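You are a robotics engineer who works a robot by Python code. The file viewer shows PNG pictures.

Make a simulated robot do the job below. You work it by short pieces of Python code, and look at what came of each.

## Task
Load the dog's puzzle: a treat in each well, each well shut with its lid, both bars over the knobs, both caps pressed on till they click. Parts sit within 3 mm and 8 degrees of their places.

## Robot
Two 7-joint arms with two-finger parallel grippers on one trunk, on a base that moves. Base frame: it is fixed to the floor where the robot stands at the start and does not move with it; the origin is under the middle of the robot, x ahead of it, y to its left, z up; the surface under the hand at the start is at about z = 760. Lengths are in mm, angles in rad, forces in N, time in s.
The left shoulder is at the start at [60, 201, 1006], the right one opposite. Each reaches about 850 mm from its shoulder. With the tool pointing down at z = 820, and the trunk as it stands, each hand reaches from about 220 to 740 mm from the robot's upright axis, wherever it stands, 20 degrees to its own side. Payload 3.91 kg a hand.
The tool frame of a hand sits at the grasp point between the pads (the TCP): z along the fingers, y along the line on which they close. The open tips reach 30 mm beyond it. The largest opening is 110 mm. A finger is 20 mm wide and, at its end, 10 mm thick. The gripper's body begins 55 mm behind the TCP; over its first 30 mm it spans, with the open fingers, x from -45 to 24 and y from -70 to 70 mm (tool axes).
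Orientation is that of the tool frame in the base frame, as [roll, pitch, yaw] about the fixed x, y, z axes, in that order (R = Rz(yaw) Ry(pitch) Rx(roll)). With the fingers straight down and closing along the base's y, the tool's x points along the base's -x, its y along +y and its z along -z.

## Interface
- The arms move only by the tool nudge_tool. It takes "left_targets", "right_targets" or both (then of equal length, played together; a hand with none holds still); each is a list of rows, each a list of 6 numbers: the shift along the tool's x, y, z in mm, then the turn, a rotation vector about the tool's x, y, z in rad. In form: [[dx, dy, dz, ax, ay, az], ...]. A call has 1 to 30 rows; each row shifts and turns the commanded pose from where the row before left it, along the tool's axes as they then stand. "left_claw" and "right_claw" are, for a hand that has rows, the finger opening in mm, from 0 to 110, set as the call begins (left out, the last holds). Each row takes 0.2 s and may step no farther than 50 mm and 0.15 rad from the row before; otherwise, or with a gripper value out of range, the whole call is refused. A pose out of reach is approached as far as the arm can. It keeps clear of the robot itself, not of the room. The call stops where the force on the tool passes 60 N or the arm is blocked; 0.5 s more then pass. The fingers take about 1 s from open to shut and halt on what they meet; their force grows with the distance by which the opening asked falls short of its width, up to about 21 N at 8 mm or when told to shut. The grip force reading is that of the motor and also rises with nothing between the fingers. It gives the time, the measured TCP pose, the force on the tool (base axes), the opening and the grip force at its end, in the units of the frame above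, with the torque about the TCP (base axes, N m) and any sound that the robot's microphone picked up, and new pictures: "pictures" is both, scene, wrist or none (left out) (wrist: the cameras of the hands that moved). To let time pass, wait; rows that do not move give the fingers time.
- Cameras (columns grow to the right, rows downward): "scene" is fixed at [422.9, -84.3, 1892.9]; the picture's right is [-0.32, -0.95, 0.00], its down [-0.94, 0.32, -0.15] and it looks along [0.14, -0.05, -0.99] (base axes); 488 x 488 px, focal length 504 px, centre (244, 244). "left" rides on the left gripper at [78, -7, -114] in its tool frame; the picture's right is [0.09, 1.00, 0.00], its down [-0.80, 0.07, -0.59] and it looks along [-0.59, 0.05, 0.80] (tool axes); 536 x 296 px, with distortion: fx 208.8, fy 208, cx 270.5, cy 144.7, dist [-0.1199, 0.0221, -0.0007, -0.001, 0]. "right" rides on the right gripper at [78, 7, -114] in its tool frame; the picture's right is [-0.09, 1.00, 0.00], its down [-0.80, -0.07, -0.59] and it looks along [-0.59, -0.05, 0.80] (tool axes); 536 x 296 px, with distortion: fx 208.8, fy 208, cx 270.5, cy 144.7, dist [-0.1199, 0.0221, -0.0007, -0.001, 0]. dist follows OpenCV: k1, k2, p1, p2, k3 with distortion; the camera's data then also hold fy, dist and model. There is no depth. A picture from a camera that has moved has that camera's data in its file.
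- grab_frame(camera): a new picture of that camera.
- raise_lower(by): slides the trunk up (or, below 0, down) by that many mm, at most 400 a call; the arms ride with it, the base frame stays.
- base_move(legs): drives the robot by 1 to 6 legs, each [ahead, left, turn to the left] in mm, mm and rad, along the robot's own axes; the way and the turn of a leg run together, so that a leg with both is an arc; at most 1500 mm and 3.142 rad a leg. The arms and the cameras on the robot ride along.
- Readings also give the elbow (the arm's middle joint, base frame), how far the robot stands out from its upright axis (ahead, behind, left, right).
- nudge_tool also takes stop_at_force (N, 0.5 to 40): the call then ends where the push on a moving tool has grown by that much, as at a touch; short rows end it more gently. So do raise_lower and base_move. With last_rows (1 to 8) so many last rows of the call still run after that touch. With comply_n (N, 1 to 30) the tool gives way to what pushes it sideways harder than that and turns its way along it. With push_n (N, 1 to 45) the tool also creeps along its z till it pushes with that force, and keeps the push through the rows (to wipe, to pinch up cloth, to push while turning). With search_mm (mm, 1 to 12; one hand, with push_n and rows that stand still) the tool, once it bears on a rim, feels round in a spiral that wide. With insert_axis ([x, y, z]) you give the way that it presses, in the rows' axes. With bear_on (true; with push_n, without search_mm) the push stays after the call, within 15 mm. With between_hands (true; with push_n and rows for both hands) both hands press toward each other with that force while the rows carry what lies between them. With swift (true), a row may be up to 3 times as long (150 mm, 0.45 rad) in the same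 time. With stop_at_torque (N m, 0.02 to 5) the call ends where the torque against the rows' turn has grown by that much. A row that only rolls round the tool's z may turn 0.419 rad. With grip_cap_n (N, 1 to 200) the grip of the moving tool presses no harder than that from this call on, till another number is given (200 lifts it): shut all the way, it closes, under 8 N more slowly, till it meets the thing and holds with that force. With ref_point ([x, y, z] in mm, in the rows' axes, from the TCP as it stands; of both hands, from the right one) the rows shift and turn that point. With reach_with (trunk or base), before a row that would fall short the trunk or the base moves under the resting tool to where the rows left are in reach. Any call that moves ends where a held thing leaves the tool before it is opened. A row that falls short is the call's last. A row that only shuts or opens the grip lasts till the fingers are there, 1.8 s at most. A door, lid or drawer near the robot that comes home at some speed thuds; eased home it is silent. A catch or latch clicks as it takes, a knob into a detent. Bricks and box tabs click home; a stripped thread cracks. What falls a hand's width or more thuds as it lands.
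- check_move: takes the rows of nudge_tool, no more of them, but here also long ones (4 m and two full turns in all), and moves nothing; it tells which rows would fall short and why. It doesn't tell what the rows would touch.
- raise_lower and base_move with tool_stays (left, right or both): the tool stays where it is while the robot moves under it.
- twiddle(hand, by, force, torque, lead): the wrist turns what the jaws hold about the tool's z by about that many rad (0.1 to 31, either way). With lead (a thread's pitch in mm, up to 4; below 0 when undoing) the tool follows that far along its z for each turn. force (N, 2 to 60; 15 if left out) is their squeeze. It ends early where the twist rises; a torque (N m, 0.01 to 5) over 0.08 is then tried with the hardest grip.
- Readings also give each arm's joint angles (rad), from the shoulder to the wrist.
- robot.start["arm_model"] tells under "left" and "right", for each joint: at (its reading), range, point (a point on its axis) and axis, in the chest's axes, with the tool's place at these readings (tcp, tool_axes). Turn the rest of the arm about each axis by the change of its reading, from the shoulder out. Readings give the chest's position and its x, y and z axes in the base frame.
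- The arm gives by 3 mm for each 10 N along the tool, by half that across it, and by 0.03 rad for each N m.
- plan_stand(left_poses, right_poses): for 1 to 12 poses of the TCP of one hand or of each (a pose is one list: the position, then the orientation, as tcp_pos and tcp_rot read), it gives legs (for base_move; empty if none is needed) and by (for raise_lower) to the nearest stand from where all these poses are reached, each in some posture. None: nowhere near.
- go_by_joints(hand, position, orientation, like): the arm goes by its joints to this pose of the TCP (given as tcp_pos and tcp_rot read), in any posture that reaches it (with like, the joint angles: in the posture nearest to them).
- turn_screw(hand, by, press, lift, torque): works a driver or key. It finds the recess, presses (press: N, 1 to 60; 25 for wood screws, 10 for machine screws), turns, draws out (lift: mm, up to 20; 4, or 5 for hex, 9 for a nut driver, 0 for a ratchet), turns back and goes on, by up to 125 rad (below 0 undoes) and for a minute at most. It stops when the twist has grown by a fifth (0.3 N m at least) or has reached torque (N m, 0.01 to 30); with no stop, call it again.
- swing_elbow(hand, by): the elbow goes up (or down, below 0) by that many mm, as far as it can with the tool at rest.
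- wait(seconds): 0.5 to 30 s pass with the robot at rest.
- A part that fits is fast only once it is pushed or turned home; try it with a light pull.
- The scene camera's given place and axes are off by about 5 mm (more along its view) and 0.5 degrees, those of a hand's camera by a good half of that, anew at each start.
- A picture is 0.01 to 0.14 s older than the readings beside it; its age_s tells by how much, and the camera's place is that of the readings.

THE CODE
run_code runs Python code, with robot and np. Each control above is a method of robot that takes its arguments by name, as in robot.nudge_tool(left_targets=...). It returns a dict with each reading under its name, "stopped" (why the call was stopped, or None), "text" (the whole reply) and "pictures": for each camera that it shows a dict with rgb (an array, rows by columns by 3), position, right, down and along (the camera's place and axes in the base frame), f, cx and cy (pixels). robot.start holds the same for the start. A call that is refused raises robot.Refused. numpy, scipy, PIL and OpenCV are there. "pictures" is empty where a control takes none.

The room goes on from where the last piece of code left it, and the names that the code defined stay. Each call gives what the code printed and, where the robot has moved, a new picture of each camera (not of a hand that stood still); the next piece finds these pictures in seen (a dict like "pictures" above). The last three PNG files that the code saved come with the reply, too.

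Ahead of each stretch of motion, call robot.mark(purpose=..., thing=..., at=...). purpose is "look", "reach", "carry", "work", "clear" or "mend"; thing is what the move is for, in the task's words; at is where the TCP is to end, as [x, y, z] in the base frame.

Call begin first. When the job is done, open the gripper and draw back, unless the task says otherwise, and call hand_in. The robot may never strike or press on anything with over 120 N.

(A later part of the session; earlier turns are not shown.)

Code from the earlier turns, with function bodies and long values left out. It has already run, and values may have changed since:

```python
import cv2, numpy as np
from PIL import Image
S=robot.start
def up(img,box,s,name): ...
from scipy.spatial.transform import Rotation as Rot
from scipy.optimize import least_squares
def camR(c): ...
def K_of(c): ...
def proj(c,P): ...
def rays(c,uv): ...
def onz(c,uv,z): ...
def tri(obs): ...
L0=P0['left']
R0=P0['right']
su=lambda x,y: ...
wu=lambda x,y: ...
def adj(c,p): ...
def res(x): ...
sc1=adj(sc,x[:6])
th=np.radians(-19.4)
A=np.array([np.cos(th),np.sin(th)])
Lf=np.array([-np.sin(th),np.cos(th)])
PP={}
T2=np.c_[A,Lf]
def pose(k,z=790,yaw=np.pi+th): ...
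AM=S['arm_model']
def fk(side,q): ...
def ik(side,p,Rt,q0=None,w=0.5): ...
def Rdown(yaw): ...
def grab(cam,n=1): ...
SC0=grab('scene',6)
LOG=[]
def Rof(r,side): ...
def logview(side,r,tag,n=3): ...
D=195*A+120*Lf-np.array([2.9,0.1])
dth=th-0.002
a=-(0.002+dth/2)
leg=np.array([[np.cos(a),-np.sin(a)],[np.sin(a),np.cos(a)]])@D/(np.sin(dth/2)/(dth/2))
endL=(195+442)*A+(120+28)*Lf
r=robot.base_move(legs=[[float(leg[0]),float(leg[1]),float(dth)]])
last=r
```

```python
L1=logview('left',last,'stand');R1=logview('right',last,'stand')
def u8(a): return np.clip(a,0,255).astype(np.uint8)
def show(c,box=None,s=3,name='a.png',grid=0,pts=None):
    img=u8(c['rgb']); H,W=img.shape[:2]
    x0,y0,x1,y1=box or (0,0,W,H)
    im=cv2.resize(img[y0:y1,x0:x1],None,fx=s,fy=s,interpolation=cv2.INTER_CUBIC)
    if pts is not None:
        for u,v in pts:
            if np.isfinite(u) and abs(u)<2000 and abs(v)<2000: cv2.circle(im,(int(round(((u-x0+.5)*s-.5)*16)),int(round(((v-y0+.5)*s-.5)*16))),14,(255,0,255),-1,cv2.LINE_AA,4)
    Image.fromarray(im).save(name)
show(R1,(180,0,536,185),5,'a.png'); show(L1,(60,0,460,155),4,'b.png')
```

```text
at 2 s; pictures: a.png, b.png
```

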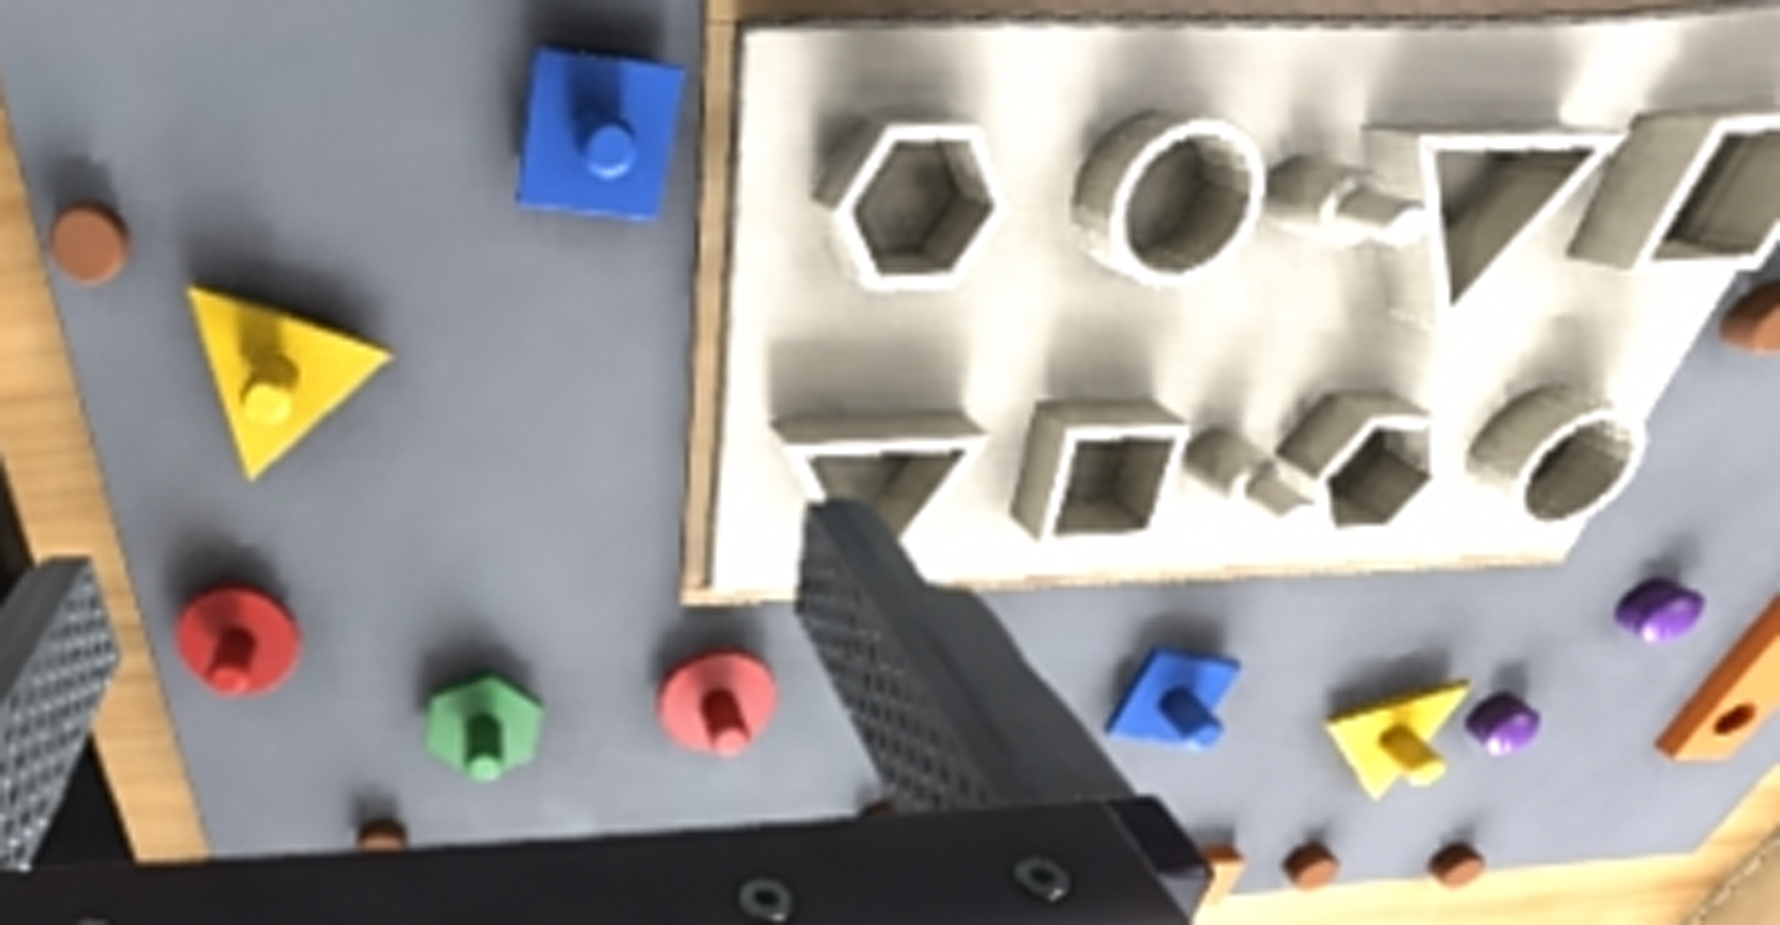

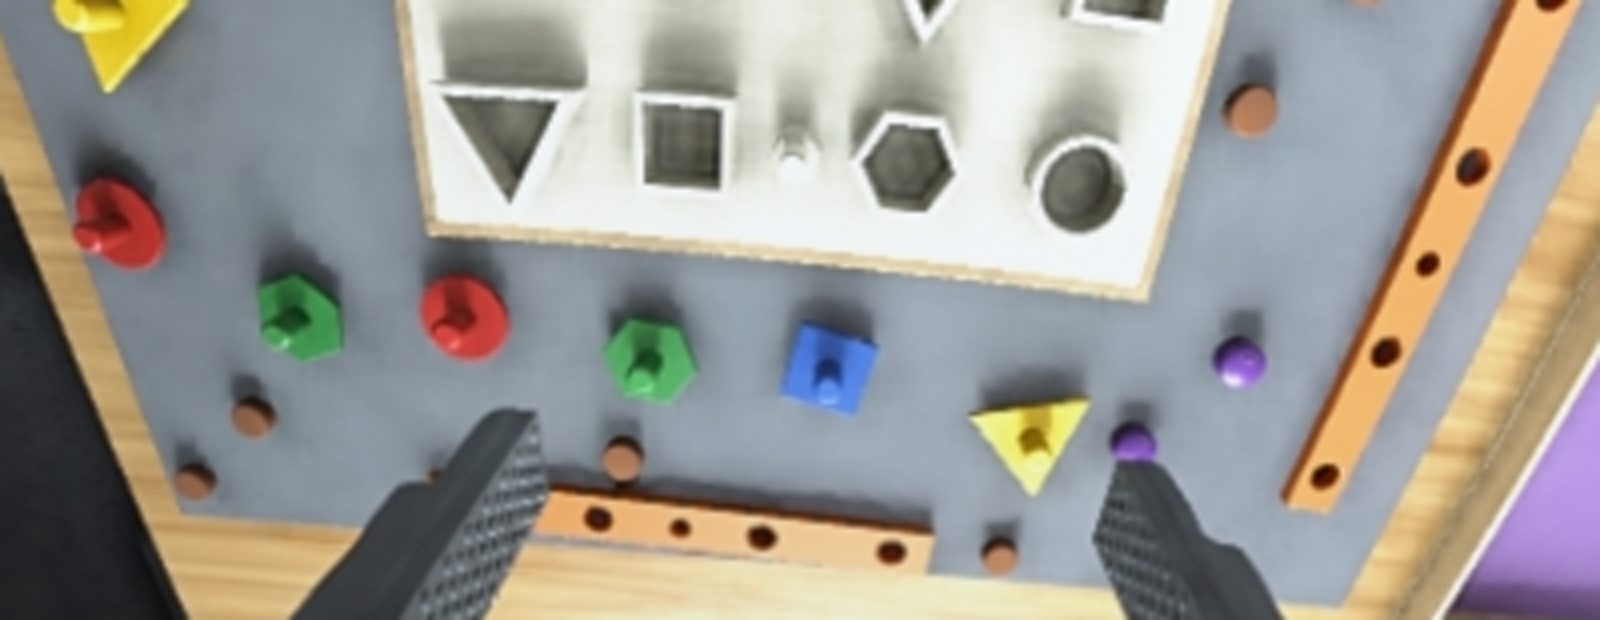

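```python
RT=Rot.from_euler('z',th).as_matrix()   # table axes in base
toT=lambda P:np.asarray(P,float)@RT
toB=lambda P:np.asarray(P,float)@RT.T
def pu(box,s): return lambda x,y:np.array([(x+.5)/s-.5+box[0],(y+.5)/s-.5+box[1]])
L0v,R0v=LOG[0],LOG[1]
OBS=[]
def addobs(c,f,d):
    for k,v in d.items(): OBS.append((c,k,f(*v)))
addobs(SC0,su,{'t1':(399,73),'t2':(560,90),'t3':(978,175),'t4':(1382,196),'t5':(1481,113),'t6':(1511,665),'t7':(412,565),'t8':(336,683),
'triL':(546,221),'sqF':(766,273),'hexA':(945,269),'cirA':(1130,302),'hexB':(1305,294),'cirB':(1476,382),'triR':(1423,570),'sqN':(1223,689),
'cap1':(441,235),'cap2':(354,336),'bF0':(683,87),'bF1':(828,94),'bF2':(918,97),'bF3':(1009,103),'bF4':(1154,109),'bL0':(215,224),'bL1':(201,368),'bL2':(191,458),'bL3':(182,551),'bL4':(166,701),
'wCirF':(558,480),'wHexF':(712,482),'wSqF':(902,483),'wSqN':(553,647),'wCirN':(899,650),'wHexN':(1054,651),'bNR':(1157,764),'bFR':(1157,392),'bFL':(467,388),
'triRa':(1441,511),'triRb':(1342,583),'triRc':(1458,636),'triLa':(541,170),'triLb':(500,284),'triLc':(622,255)})
addobs(R1,pu((180,0),5),{'t6':(87,243),'sqN':(606,153),'triR':(266,402),'triRc':(188,285),'triRb':(395,355),'triRa':(251,482),'cirB':(229,678),'hexB':(484,766),'cirA':(728,738),'sqF':(1205,732),'triL':(1430,771),
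'triLc':(1328,722),'triLb':(1470,680),'triLa':(1377,797),'cap1':(1505,727),'cap2':(1663,613),'t1':(1461,866),'t2':(1312,868),'bFR':(683,605),'wHexN':(921,207),'wCirN':(1187,201),'wSqF':(1112,483),'wHexF':(1380,477),'wCirF':(1582,472)})
addobs(L1,pu((60,0),4),{'triR':(72,14),'triRa':(107,93),'cirB':(88,237),'hexB':(276,338),'cirA':(446,334),'hexA':(641,379),'sqF':(827,391),'triL':(1036,455),'triLc':(970,414),'triLb':(1091,399),'triLa':(1033,495),
't7':(1252,112),'t4':(251,419),'t5':(193,483),'t3':(622,462),'t2':(999,557),'cap2':(1240,364),'cap1':(1134,445),'bL3':(1471,165),'bL2':(1427,263),'bL1':(1385,352),'bL0':(1324,476),'bF3':(598,518),'bF2':(680,527),'bF1':(761,537),'bF0':(890,552),'bFR':(428,235),'bFL':(1148,301),'wSqF':(683,143),'wHexF':(905,165),'wCirF':(1081,187)})
addobs(L0v,pu((30,0),5),{'t6':(90,72),'triR':(190,257),'triRc':(176,147),'triRb':(323,265),'triRa':(203,310),'sqN':(448,203),'cirB':(141,447),'hexB':(338,599),'cirA':(527,657),'t4':(285,639),'t5':(194,672),'sqF':(909,808),'t7':(1363,687),'wHexN':(664,333),'wCirN':(859,410),'wSqN':(1262,572),'wHexF':(1022,669),'wCirF':(1179,723),'bNR':(585,122),'bFR':(533,546),'bFL':(1233,801)})
addobs(L0v,wu,{'t8':(987,369),'cap2':(876,522)})
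addobs(R0v,wu,{'t6':(560,277),'sqN':(829,330),'wHexN':(958,396),'wSqN':(1296,480),'bNR':(902,268),'t8':(1393,468),'bL4':(1474,482),'bL3':(1402,548),'bL2':(1360,584),'bL1':(1321,618),'triRc':(606,314),'triRb':(700,373)})
CAL={'scene':np.zeros(6),'left':np.zeros(6),'right':np.zeros(6)}
def cal(c,CALx=None):
    """corrected camera, in table axes"""
    C=CALx or CAL
    if 'side' in c:
        p=C[c['side']]; c2=adj(c,np.r_[c['tR']@p[:3],c['tR']@p[3:6]])
    else: c2=adj(c,C['scene'])
    for k in ('position','right','down','along'): c2[k]=toT(c2[k])
    return c2
names=sorted({k for _,k,_ in OBS})
init={k:tri([(cal(c),uv) for c,kk,uv in OBS if kk==k])[0] if sum(kk==k for _,kk,_ in OBS)>1 else None for k in names}
names=[k for k in names if init[k] is not None]
grp={'tz':['t%d'%i for i in range(1,9)],'kz':['triL','sqF','hexA','cirA','hexB','cirB','triR','sqN'],'bz':[k for k in names if k[:2] in('bF','bL') and k[2].isdigit()],'wz':[k for k in names if k[0]=='w'],'fz':[k for k in names if k[:3]=='tri' and len(k)==5],'oz':['bNR','bFR','bFL'],'cz':['cap1','cap2']}
def res(x):
    C={'scene':x[:6],'left':x[6:12],'right':x[12:18]}; P={k:x[18+3*i:21+3*i] for i,k in enumerate(names)}
    cc={}; r=[]
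    for c,k,uv in OBS:
        if k in P:
            if id(c) not in cc: cc[id(c)]=cal(c,C)
            r+=list((proj(cc[id(c)],P[k])[0]-uv)/0.35)
    for g in grp.values():
        z=np.array([P[k][2] for k in g]); r+=list((z-z.mean())/0.2)
    r+=list(x[0:6]/[4,4,8,.007,.007,.007])+list(x[6:12]/[2,2,2,.004,.004,.004])+list(x[12:18]/[2,2,2,.004,.004,.004])
    return np.array(r)
o=least_squares(res,np.r_[np.zeros(18),np.concatenate([init[k] for k in names])],loss='soft_l1',x_scale='jac'); x=o.x
CAL={'scene':x[:6],'left':x[6:12],'right':x[12:18]}; PT={k:x[18+3*i:21+3*i] for i,k in enumerate(names)}
np.set_printoptions(suppress=True,linewidth=160)
print({k:np.round(v,4) for k,v in CAL.items()}, np.sqrt(np.mean(o.fun**2)))
for k in names: print(k,np.round(PT[k],1))
```

```text
{'scene': array([-2.5931, -0.4753, -9.891 , -0.0062,  0.0011, -0.0152]), 'left': array([ 2.0776,  1.0825,  0.8184, -0.0021, -0.0041,  0.005 ]), 'right': array([ 1.1097,  0.2715, -1.488 , -0.    , -0.0012,  0.0015])} 0.7915456516487293
bF0 [855.8 195.6 778.8]
bF1 [851.2 112.7 778.8]
bF2 [848.7  61.3 778.8]
bF3 [845.3   9.4 778.8]
bFL [681.9 316.4 771.9]
bFR [676.7 -70.9 771.9]
bL0 [775.1 459.7 778.8]
bL1 [692.  463.5 778.8]
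bL2 [640.  466.3 778.8]
bL3 [587.9 468.6 778.8]
bL4 [505.8 473.  778.8]
bNR [468.6 -66.5 771.9]
cap1 [769.4 332.6 775.1]
cap2 [710.8 380.1 775.1]
cirA [720.7 -56.  801.6]
cirB [ 675.  -245.3  801.6]
hexA [740.1  47.  801.6]
hexB [ 726.  -152.9  801.6]
sqF [737.9 146.7 801.6]
sqN [ 507.7 -101.6  801.6]
t1 [865.5 359.3 775.9]
t2 [855.4 266.4 775.9]
t3 [804.3  27.2 775.9]
t4 [ 790.3 -203.5  775.9]
t5 [ 839.7 -261.9  775.9]
t6 [ 521.6 -264.2  776. ]
t7 [581.  342.7 775.9]
t8 [515.2 381.6 775.9]
triL [768.6 268.1 801.6]
triLa [807.  278.  776.8]
triLb [740.3 297.9 776.7]
triLc [756.8 229.9 776.8]
triR [ 571.7 -211.   801.6]
triRa [ 608.2 -227.8  776.8]
triRb [ 567.6 -170.9  776.8]
triRc [ 538.7 -234.2  776.7]
wCirF [622.5 257.8 804.8]
wCirN [528.3  72.6 804.7]
wHexF [621.6 174.5 804.8]
wHexN [527.5 -10.5 804.7]
wSqF [619.7  71.2 804.7]
wSqN [530.6 258.2 804.7]
at 2 s; pictures: none, as the robot has not moved
```

```python
def cur(side,r=None):
    r=r or last
    return toT(r[side+'_tcp_pos']), RT.T@Rof(r,side)
def yawof(R): return float(np.arctan2(-R[1,0],-R[0,0]))
def curve(pts,rad=40):
    pts=[np.asarray(p,float) for p in pts]; out=[pts[0]]
    for i in range(1,len(pts)-1):
        a,b,c=pts[i-1],pts[i],pts[i+1]
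        la,lc=np.linalg.norm(b-a),np.linalg.norm(c-b)
        if la<1e-6 or lc<1e-6: continue
        rr=rad[i-1] if hasattr(rad,'__len__') else rad
        ra=min(rr,la*(1 if i==1 else .5)*.999); rc=min(rr,lc*(1 if i==len(pts)-2 else .5)*.999)
        p0=b+(a-b)/la*ra; p2=b+(c-b)/lc*rc
        for t in np.linspace(0,1,16): out.append((1-t)**2*p0+2*t*(1-t)*b+t*t*p2)
    out.append(pts[-1]); return np.array(out)
def mkrows(side,wps,R1,v=40,rad=40,rot=(0,1),n=None,wmax=0.13,hold=0):
    p0,R0=cur(side)
    if np.isscalar(R1): R1=Rdown(R1)
    if R1 is None: R1=R0
    C=curve([p0]+list(wps),rad); s=np.r_[0,np.cumsum(np.linalg.norm(np.diff(C,axis=0),axis=1))]; Ltot=s[-1]
    w=Rot.from_matrix(R0.T@R1).as_rotvec(); ang=np.linalg.norm(w)
    for N in range(n or 2,31):
        t=np.arange(1,N+1)/N
        e=min(0.35,2.0/N+0.1)
        u=np.where(t<e,t*t/(2*e),np.where(t>1-e,(1-e)-(1-t)**2/(2*e),t-e/2))/(1-e)
        P=np.stack([np.interp(u*Ltot,s,C[:,k]) for k in range(3)],1)
        f=np.clip((u-rot[0])/(rot[1]-rot[0]),0,1)
        if np.max(np.diff(np.r_[0,u]))*Ltot<=v and np.max(np.diff(np.r_[0,f]))*ang<=wmax: break
    rows=[];p,R=p0,R0
    for i in range(N):
        Rn=R0@Rot.from_rotvec(w*f[i]).as_matrix()
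        rows.append([float(z) for z in np.r_[R.T@(P[i]-p),Rot.from_matrix(R.T@Rn).as_rotvec()]]); p,R=P[i],Rn
    return rows+[[0.]*6]*hold
def report(side,r):
    p,R=cur(side,r); tilt=Rot.from_matrix(R@Rdown(yawof(R)).T).as_rotvec()
    extra={k:v for k,v in r.items() if k not in S and k!='pictures'}
    print(side,'t',r['t'],'p',np.round(p,1),'yaw %.2f'%np.degrees(yawof(R)),'tilt',np.round(np.degrees(tilt[:2]),2),'F',np.round(toT(r[side+'_contact_force']),1),'M',np.round(toT(r[side+'_ft_torque']),2),'gap',r[side+'_finger_gap'],'grip',r[side+'_grasp_force'],'stop',r['stopped'],extra or '')
def nudge(side,rows,claw=None,**kw):
    global last
    a={side+'_targets':rows}
    if claw is not None: a[side+'_claw']=float(claw)
    r=robot.nudge_tool(**a,**kw); last=r; report(side,r); return r
def go(side,wps,R1=None,claw=None,v=40,rad=40,rot=(0,1),n=None,hold=0,**kw):
    return nudge(side,mkrows(side,wps,R1,v,rad,rot,n,hold=hold),claw,**kw)
def mark(purpose,thing,pT): robot.mark(purpose=purpose,thing=thing,at=[float(z) for z in toB(pT)])
def at(k,z,d=(0,0)): return np.array([PT[k][0]+d[0],PT[k][1]+d[1],z])
print(robot.check_move(left_targets=mkrows('left',[at('t8',900),at('t8',845)],0.0))['text'])
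mark('reach','treat',at('t8',798))
r=go('left',[at('t8',900),at('t8',845)],0.0,claw=50)
c=logview('left',last,'t8 hover'); show(c,(100,0,440,200),5,'a.png',pts=proj(cal(c),list(PT.values())))
print(r['text'])
```

```text
every row is in reach
left t 5.5 p [515.4 380.2 845.1] yaw 0.06 tilt [-0.44  0.17] F [-0.3 -0.  -0.5] M [-0.02  0.    0.  ] gap 50.5 grip 0.1 stop None {"left joints allow a turn about the tool's z of": [3.491, -4.363]}
t: 5.5
left_tcp_pos: [612.4, 187.4, 845.1]
left_tcp_rot: [-3.134, -0.003, 2.804]
left_contact_force: [-0.3, 0.1, -0.5]
left_ft_torque: [-0.02, 0.01, 0.0]
left_finger_gap: 50.5
left_grasp_force: 0.1
left_joint angles: [-0.175, 0.311, -0.36, 2.274, -0.452, 0.565, 0.216]
left_elbow: [470.7, 273.4, 1316.5]
right_tcp_pos: [465.5, -320.6, 1011.5]
right_tcp_rot: [-3.139, 0.002, 2.801]
right_contact_force: [0.2, -0.2, -0.8]
right_ft_torque: [0.0, 0.02, -0.03]
right_finger_gap: 110.0
right_grasp_force: 0.0
right_joint angles: [0.005, 0.012, 0.031, 1.946, -0.375, 1.215, 0.164]
right_elbow: [175.6, -269.8, 1322.7]
left joints allow a turn about the tool's z of: [3.491, -4.363]
trunk travel left (down, up): [-450.0, 140.0]
robot x, y, heading: [221.4, 47.8, -0.341]
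stands out: [400.0, 287.0, 362.0, 377.0]
chest position: [221.0, 52.0, 1005.4]
chest axes: [[0.9429, -0.3332, -0.002], [0.3332, 0.9429, -0.0035], [0.003, 0.0026, 1.0]]
at 6 s; pictures: scene, left, a.png
```

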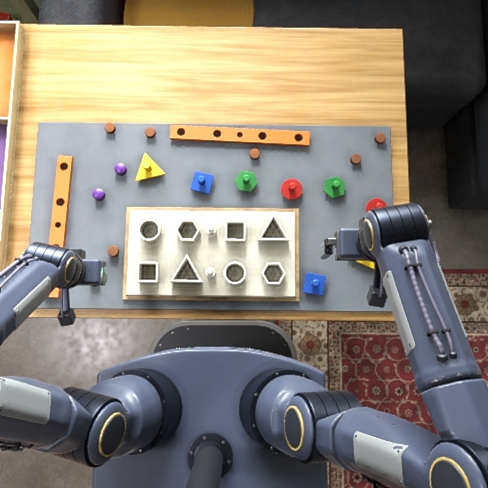

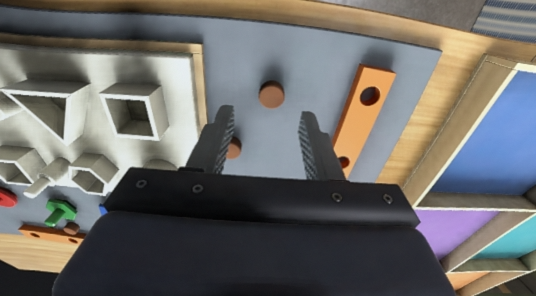

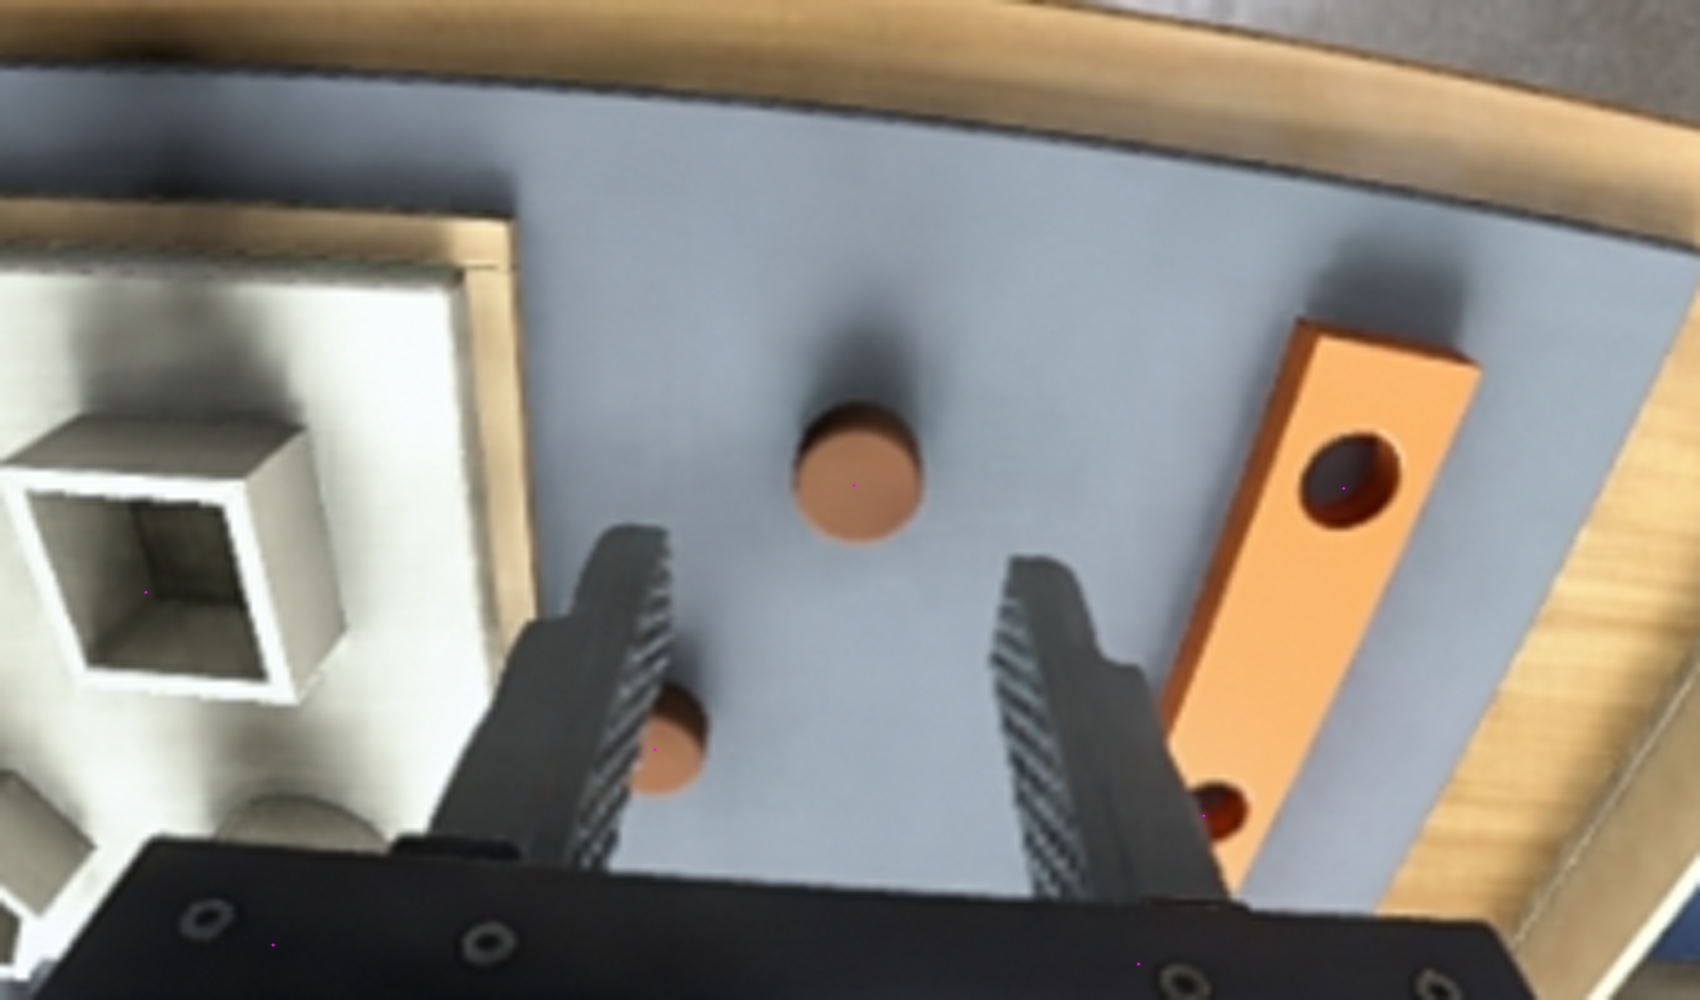

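```python
f=pu((100,0),5); c=LOG[-1]; cc=cal(c)
addobs(c,f,{'t8':(858,486),'wSqN':(151,582),'bL4':(1351,481)})
def tool_pt(c,uv,axis,val):
    cc=cal(c); R=RT.T@c['tR']; p=toT(c['tp'])
    o=R.T@(cc['position']-p); d=R.T@rays(cc,uv)[0]
    return o+d*(val-o[axis])/d[axis]
for uv,y in [((665,528),-25.25),((1012,558),25.25),((672,575),-25.25),((670,640),-25.25),((990,660),25.25)]: print(np.round(tool_pt(c,f(*uv),1,y),1))
print('tips at z=30',tool_pt(c,f(665,528),2,30),tool_pt(c,f(1012,558),2,30))
top=onz(cc,[f(793,482),f(923,490),f(862,428),f(854,545)],776); print(top, np.linalg.norm(top[0]-top[1]),np.linalg.norm(top[2]-top[3]))
for z in (760,762,764,766): print(z,onz(cc,f(864,400),z), 'bar',onz(cc,f(1300,317),z),onz(cc,f(1322,333),778.8),'well',onz(cc,f(303,428),z+18),onz(cc,f(245,482),804.8))
print('sq outer',onz(cc,[f(245,482),f(298,703),f(75,683)],804.8),'inner',onz(cc,[f(25,490),f(222,500),f(268,682),f(90,666)],804.8))
print('bar',onz(cc,[f(1322,333),f(1482,368),f(1300,485),f(1402,478),f(1360,432),f(1340,530)],778.8))
```

```text
[ 14.3 -25.2  17.5]
[ 7.5 25.2 29. ]
[  4.  -25.2  23. ]
[ -5.1 -25.2  19.4]
[-12.5  25.2  31.2]
tips at z=30 [  8.02583192 -27.185337    30.        ] [ 7.0261921  25.47133725 30.        ]
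[[515.49560797 370.36862738 776.        ]
 [515.09932247 394.58825138 776.        ]
 [504.01730299 382.24028406 776.        ]
 [527.5669645  382.69284974 776.        ]] 24.222865824500396 23.554009707940267
760 [[504.25842951 382.72157871 760.        ]] bar [[479.95524569 463.13707526 760.        ]] [[478.04775034 459.55066513 778.8       ]] well [[509.83875749 280.05079468 778.        ]] [[508.66898442 282.43748203 804.8       ]]
762 [[503.57551374 382.65073319 762.        ]] bar [[479.51833893 462.25222379 762.        ]] [[478.04775034 459.55066513 778.8       ]] well [[509.02524149 281.11630495 780.        ]] [[508.66898442 282.43748203 804.8       ]]
764 [[502.89259798 382.57988768 764.        ]] bar [[479.08143217 461.36737231 764.        ]] [[478.04775034 459.55066513 778.8       ]] well [[508.2117255  282.18181523 782.        ]] [[508.66898442 282.43748203 804.8       ]]
766 [[502.20968221 382.50904216 766.        ]] bar [[478.64452541 460.48252084 766.        ]] [[478.04775034 459.55066513 778.8       ]] well [[507.3982095  283.24732551 784.        ]] [[508.66898442 282.43748203 804.8       ]]
sq outer [[508.66898442 282.43748203 804.8       ]
 [552.87737195 281.35970805 804.8       ]
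 [551.76464943 236.93857239 804.8       ]] inner [[511.92216928 242.0781623  804.8       ]
 [512.10192242 277.5932451  804.8       ]
 [548.50390382 276.63341358 804.8       ]
 [547.55243482 241.59044401 804.8       ]]
bar [[478.04775034 459.55066513 778.8       ]
 [480.31511291 491.17871717 778.8       ]
 [506.0871212  464.41618763 778.8       ]
 [502.51533719 483.84368435 778.8       ]
 [494.70190146 472.45906624 778.8       ]
 [514.29510757 475.35893436 778.8       ]]
at 6 s; pictures: none, as the robot has not moved
```

```python
PT['t8'][:2]=[515.6,382.9]
go('left',[at('t8',798)],0.0,claw=40,v=25)
nudge('left',[[0.]*6],claw=19)
c=logview('left',last,'t8 grip'); show(c,(180,40,360,180),6,'a.png')
if 20<last['left_finger_gap']<26:
    W=np.array([530.4,259.7,0])
    mark('carry','treat',W+[0,0,837])
    go('left',[at('t8',870),W+[0,0,870],W+[0,0,852]],0.0,rad=[45,15])
    c=logview('left',last,'t8 over'); show(c,(60,20,400,200),5,'b.png',pts=proj(cal(c),list(PT.values())))
```

```text
left t 6.5 p [517.1 382.  797.8] yaw 0.06 tilt [-0.02 -0.29] F [ 1.1 -0.5  4. ] M [-0.09 -0.02 -0.01] gap 40.7 grip 0.1 stop None {"left joints allow a turn about the tool's z of": [3.84, -4.363]}
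left t 7.3 p [516.2 381.2 798.5] yaw 0.06 tilt [ 0.32 -0.23] F [-0.4 -1.7  3. ] M [-0.09  0.    0.04] gap 20.0 grip 1.5 stop None {'left_mean force': [0.02, -1.2, 3.08], 'right_mean force': [-0.16, 0.12, 0.13], "left joints allow a turn about the tool's z of": [3.84, -4.363]}
at 7 s; pictures: scene, left, a.png
```

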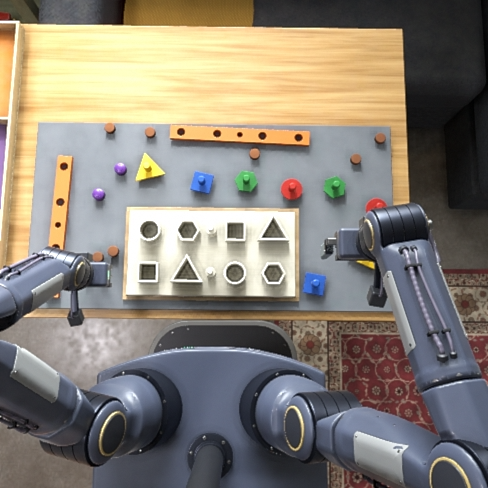

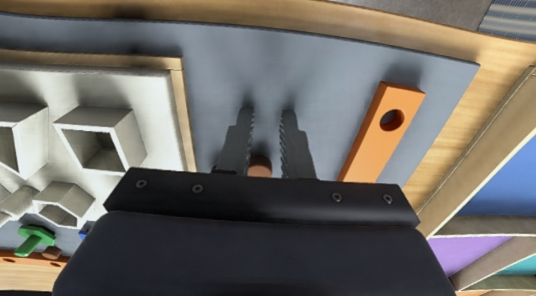

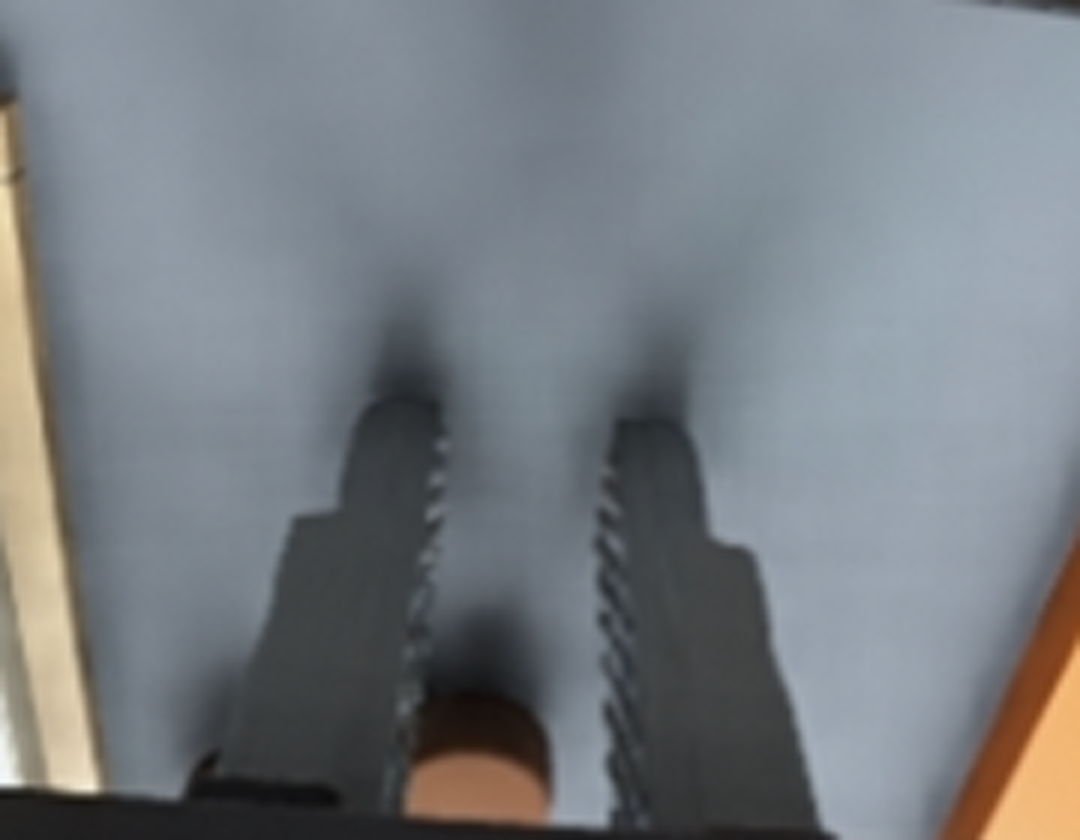

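```python
def gam(c,g=0.55):
    c2=dict(c); c2['rgb']=255*(np.clip(c['rgb'],0,255)/255)**g; return c2
def tile(items,name,cols=None):
    ims=[]
    for it in items:
        c,box,s=it[:3]; show(c,box,s,'_t.png',pts=it[3] if len(it)>3 else None); ims.append(np.array(Image.open('_t.png')))
    import os; os.remove('_t.png')
    H=max(i.shape[0] for i in ims); Wd=max(i.shape[1] for i in ims); cols=cols or len(ims)
    out=np.zeros((H*((len(ims)+cols-1)//cols),Wd*cols,3),np.uint8)
    for k,i in enumerate(ims): out[(k//cols)*H:(k//cols)*H+i.shape[0],(k%cols)*Wd:(k%cols)*Wd+i.shape[1]]=i
    Image.fromarray(out).save(name)
tile([(gam(L0v),(130,95,215,185),10),(gam(L0v),(320,105,405,195),10)],'a.png')
tile([(gam(R1),(135,100,220,190),10),(gam(R1),(325,90,410,180),10)],'b.png')
```

```text
at 7 s; pictures: a.png, b.png
```

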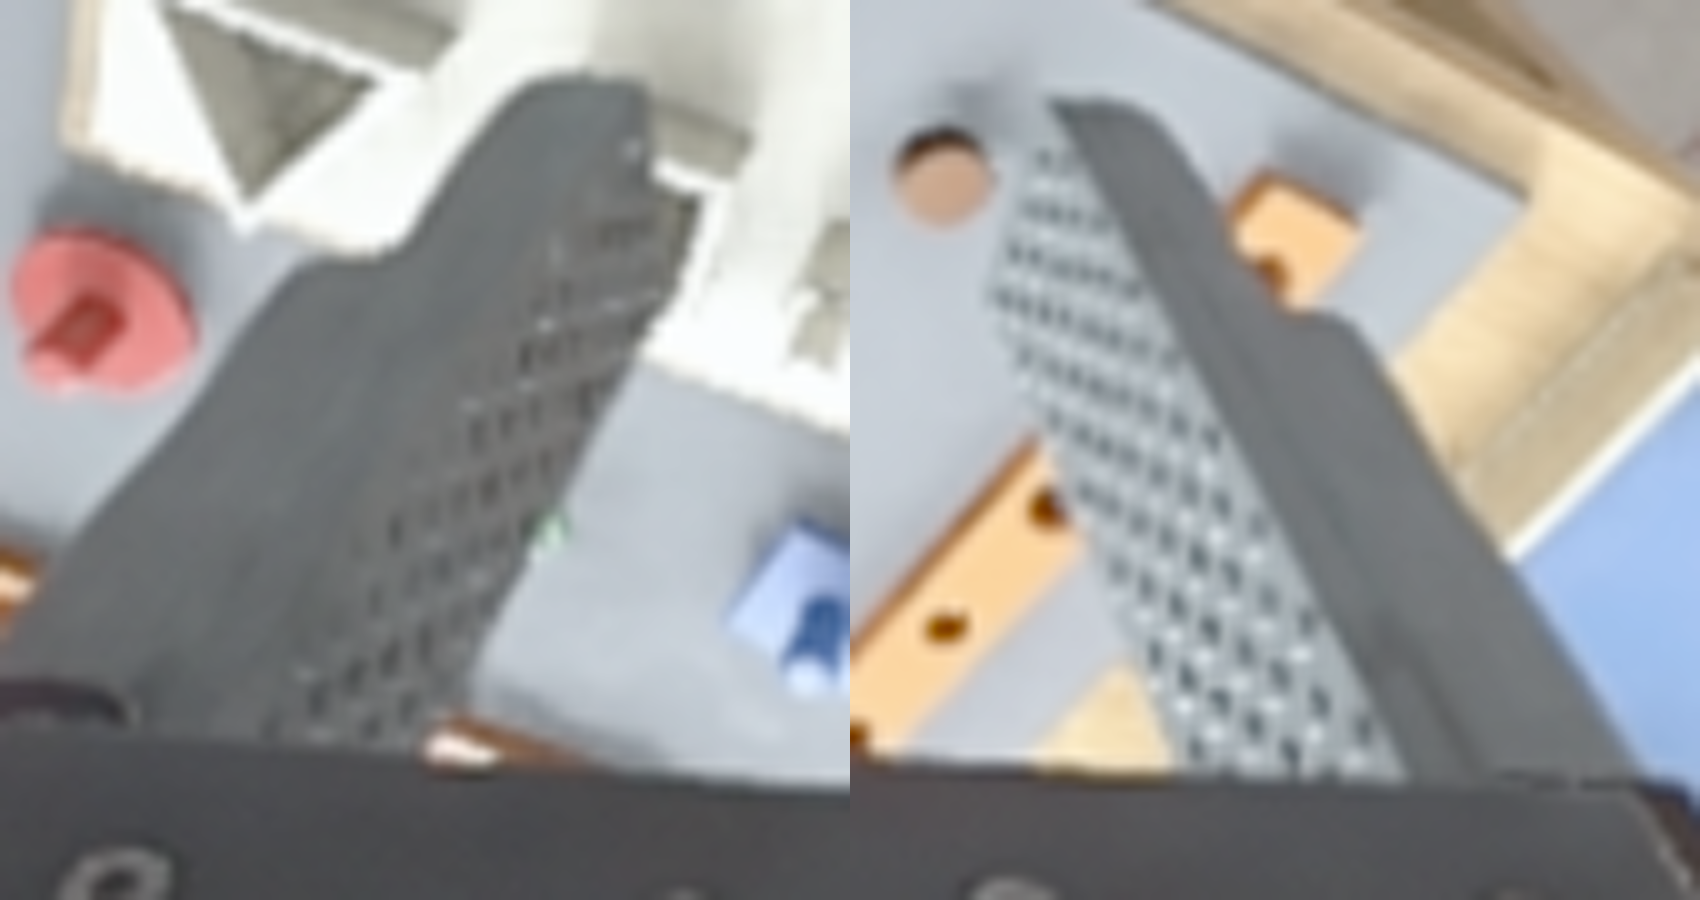

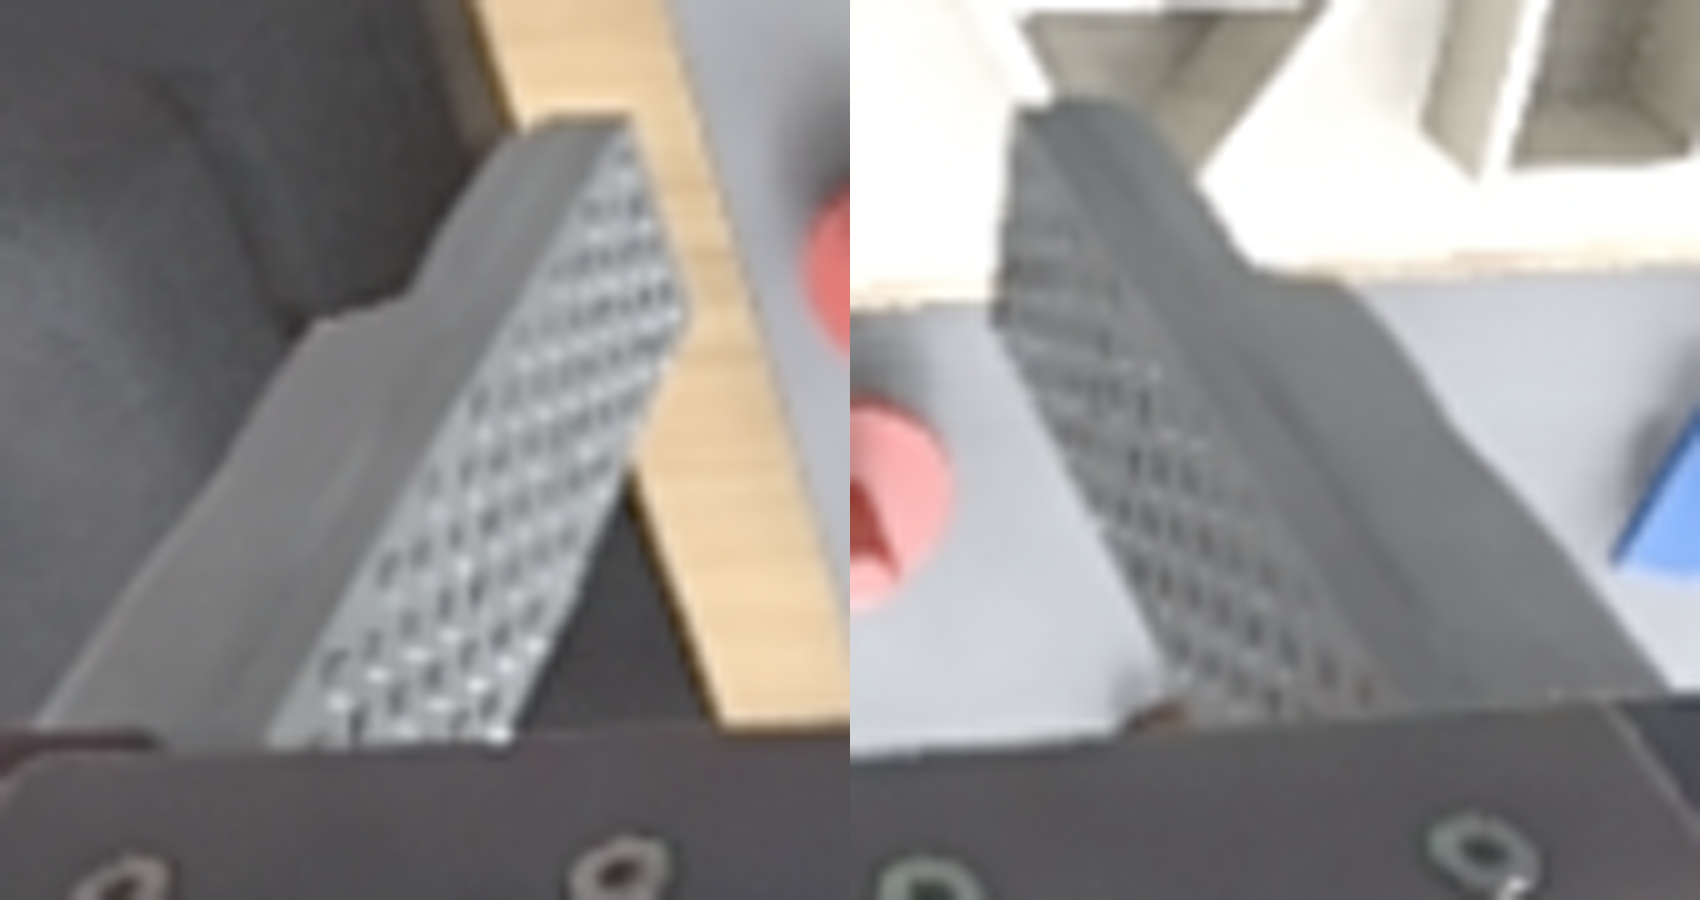

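```python
FT=[(L0v,pu((130,95),10)(638,85),-1,1),(L0v,pu((130,95),10)(668,298),-1,-1),(L0v,pu((320,105),10)(200,100),1,1),(L0v,pu((320,105),10)(135,300),1,-1),
(R1,pu((135,100),10)(632,115),-1,1),(R1,pu((135,100),10)(692,315),-1,-1),(R1,pu((325,90),10)(165,105),1,1),(R1,pu((325,90),10)(142,322),1,-1)]
Z={k:np.zeros(6) for k in CAL}
for C in (Z,dict(CAL)):
    keep=CAL; CAL=C
    for c,uv,sy,sx in FT: print(c['side'],sy,sx,np.round(tool_pt(c,uv,1,sy*c['gap']/2),1),np.round(tool_pt(c,uv,2,30),1))
    c=LOG[-1]; f=pu((180,40),6)
    print('shut',np.round(tool_pt(c,f(442,400),2,30),1),np.round(tool_pt(c,f(616,420),2,30),1),np.round(tool_pt(c,f(597,520),2,30),1))
    CAL=keep
c=LOG[-1]; cc=cal(c)
show(gam(c,.7),(300,50,500,190),8,'a.png')
show(gam(c,.7),(40,30,240,190),8,'b.png')
```

```text
left -1 1 [ 12.1 -55.2  18.1] [  6.2 -59.5  30. ]
left -1 -1 [ -5.5 -55.2  18.6] [-12.7 -59.3  30. ]
left 1 1 [ 4.3 55.2 34. ] [ 6.3 53.5 30. ]
left 1 -1 [-15.6  55.2  34.5] [-12.7  53.3  30. ]
right -1 1 [ 11.6 -55.   28.6] [ 11.  -55.6  30. ]
right -1 -1 [ -6.2 -55.   28. ] [ -7.4 -55.9  30. ]
right 1 1 [ 8.3 55.  35. ] [10.7 53.3 30. ]
right 1 -1 [-11.1  55.   34.8] [-8.1 53.4 30. ]
shut [  7.2 -14.   30. ] [ 6.4  7.9 30. ] [-8.5  7.1 30. ]
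left -1 1 [ 12.5 -55.2  21.6] [  8.3 -58.3  30. ]
left -1 -1 [ -5.4 -55.2  21.8] [-10.6 -58.2  30. ]
left 1 1 [ 6.7 55.2 32. ] [ 7.7 54.4 30. ]
left 1 -1 [-13.   55.2  32.6] [-11.3  54.1  30. ]
right -1 1 [ 12.5 -55.   27.4] [ 11.2 -56.1  30. ]
right -1 -1 [ -5.4 -55.   26.7] [ -7.4 -56.4  30. ]
right 1 1 [ 9.4 55.  33. ] [10.8 54.  30. ]
right 1 -1 [-9.9 55.  32.8] [-8.2 54.1 30. ]
shut [  9. -13.  30.] [ 8.1  8.8 30. ] [-6.8  8.  30. ]
at 7 s; pictures: a.png, b.png
```

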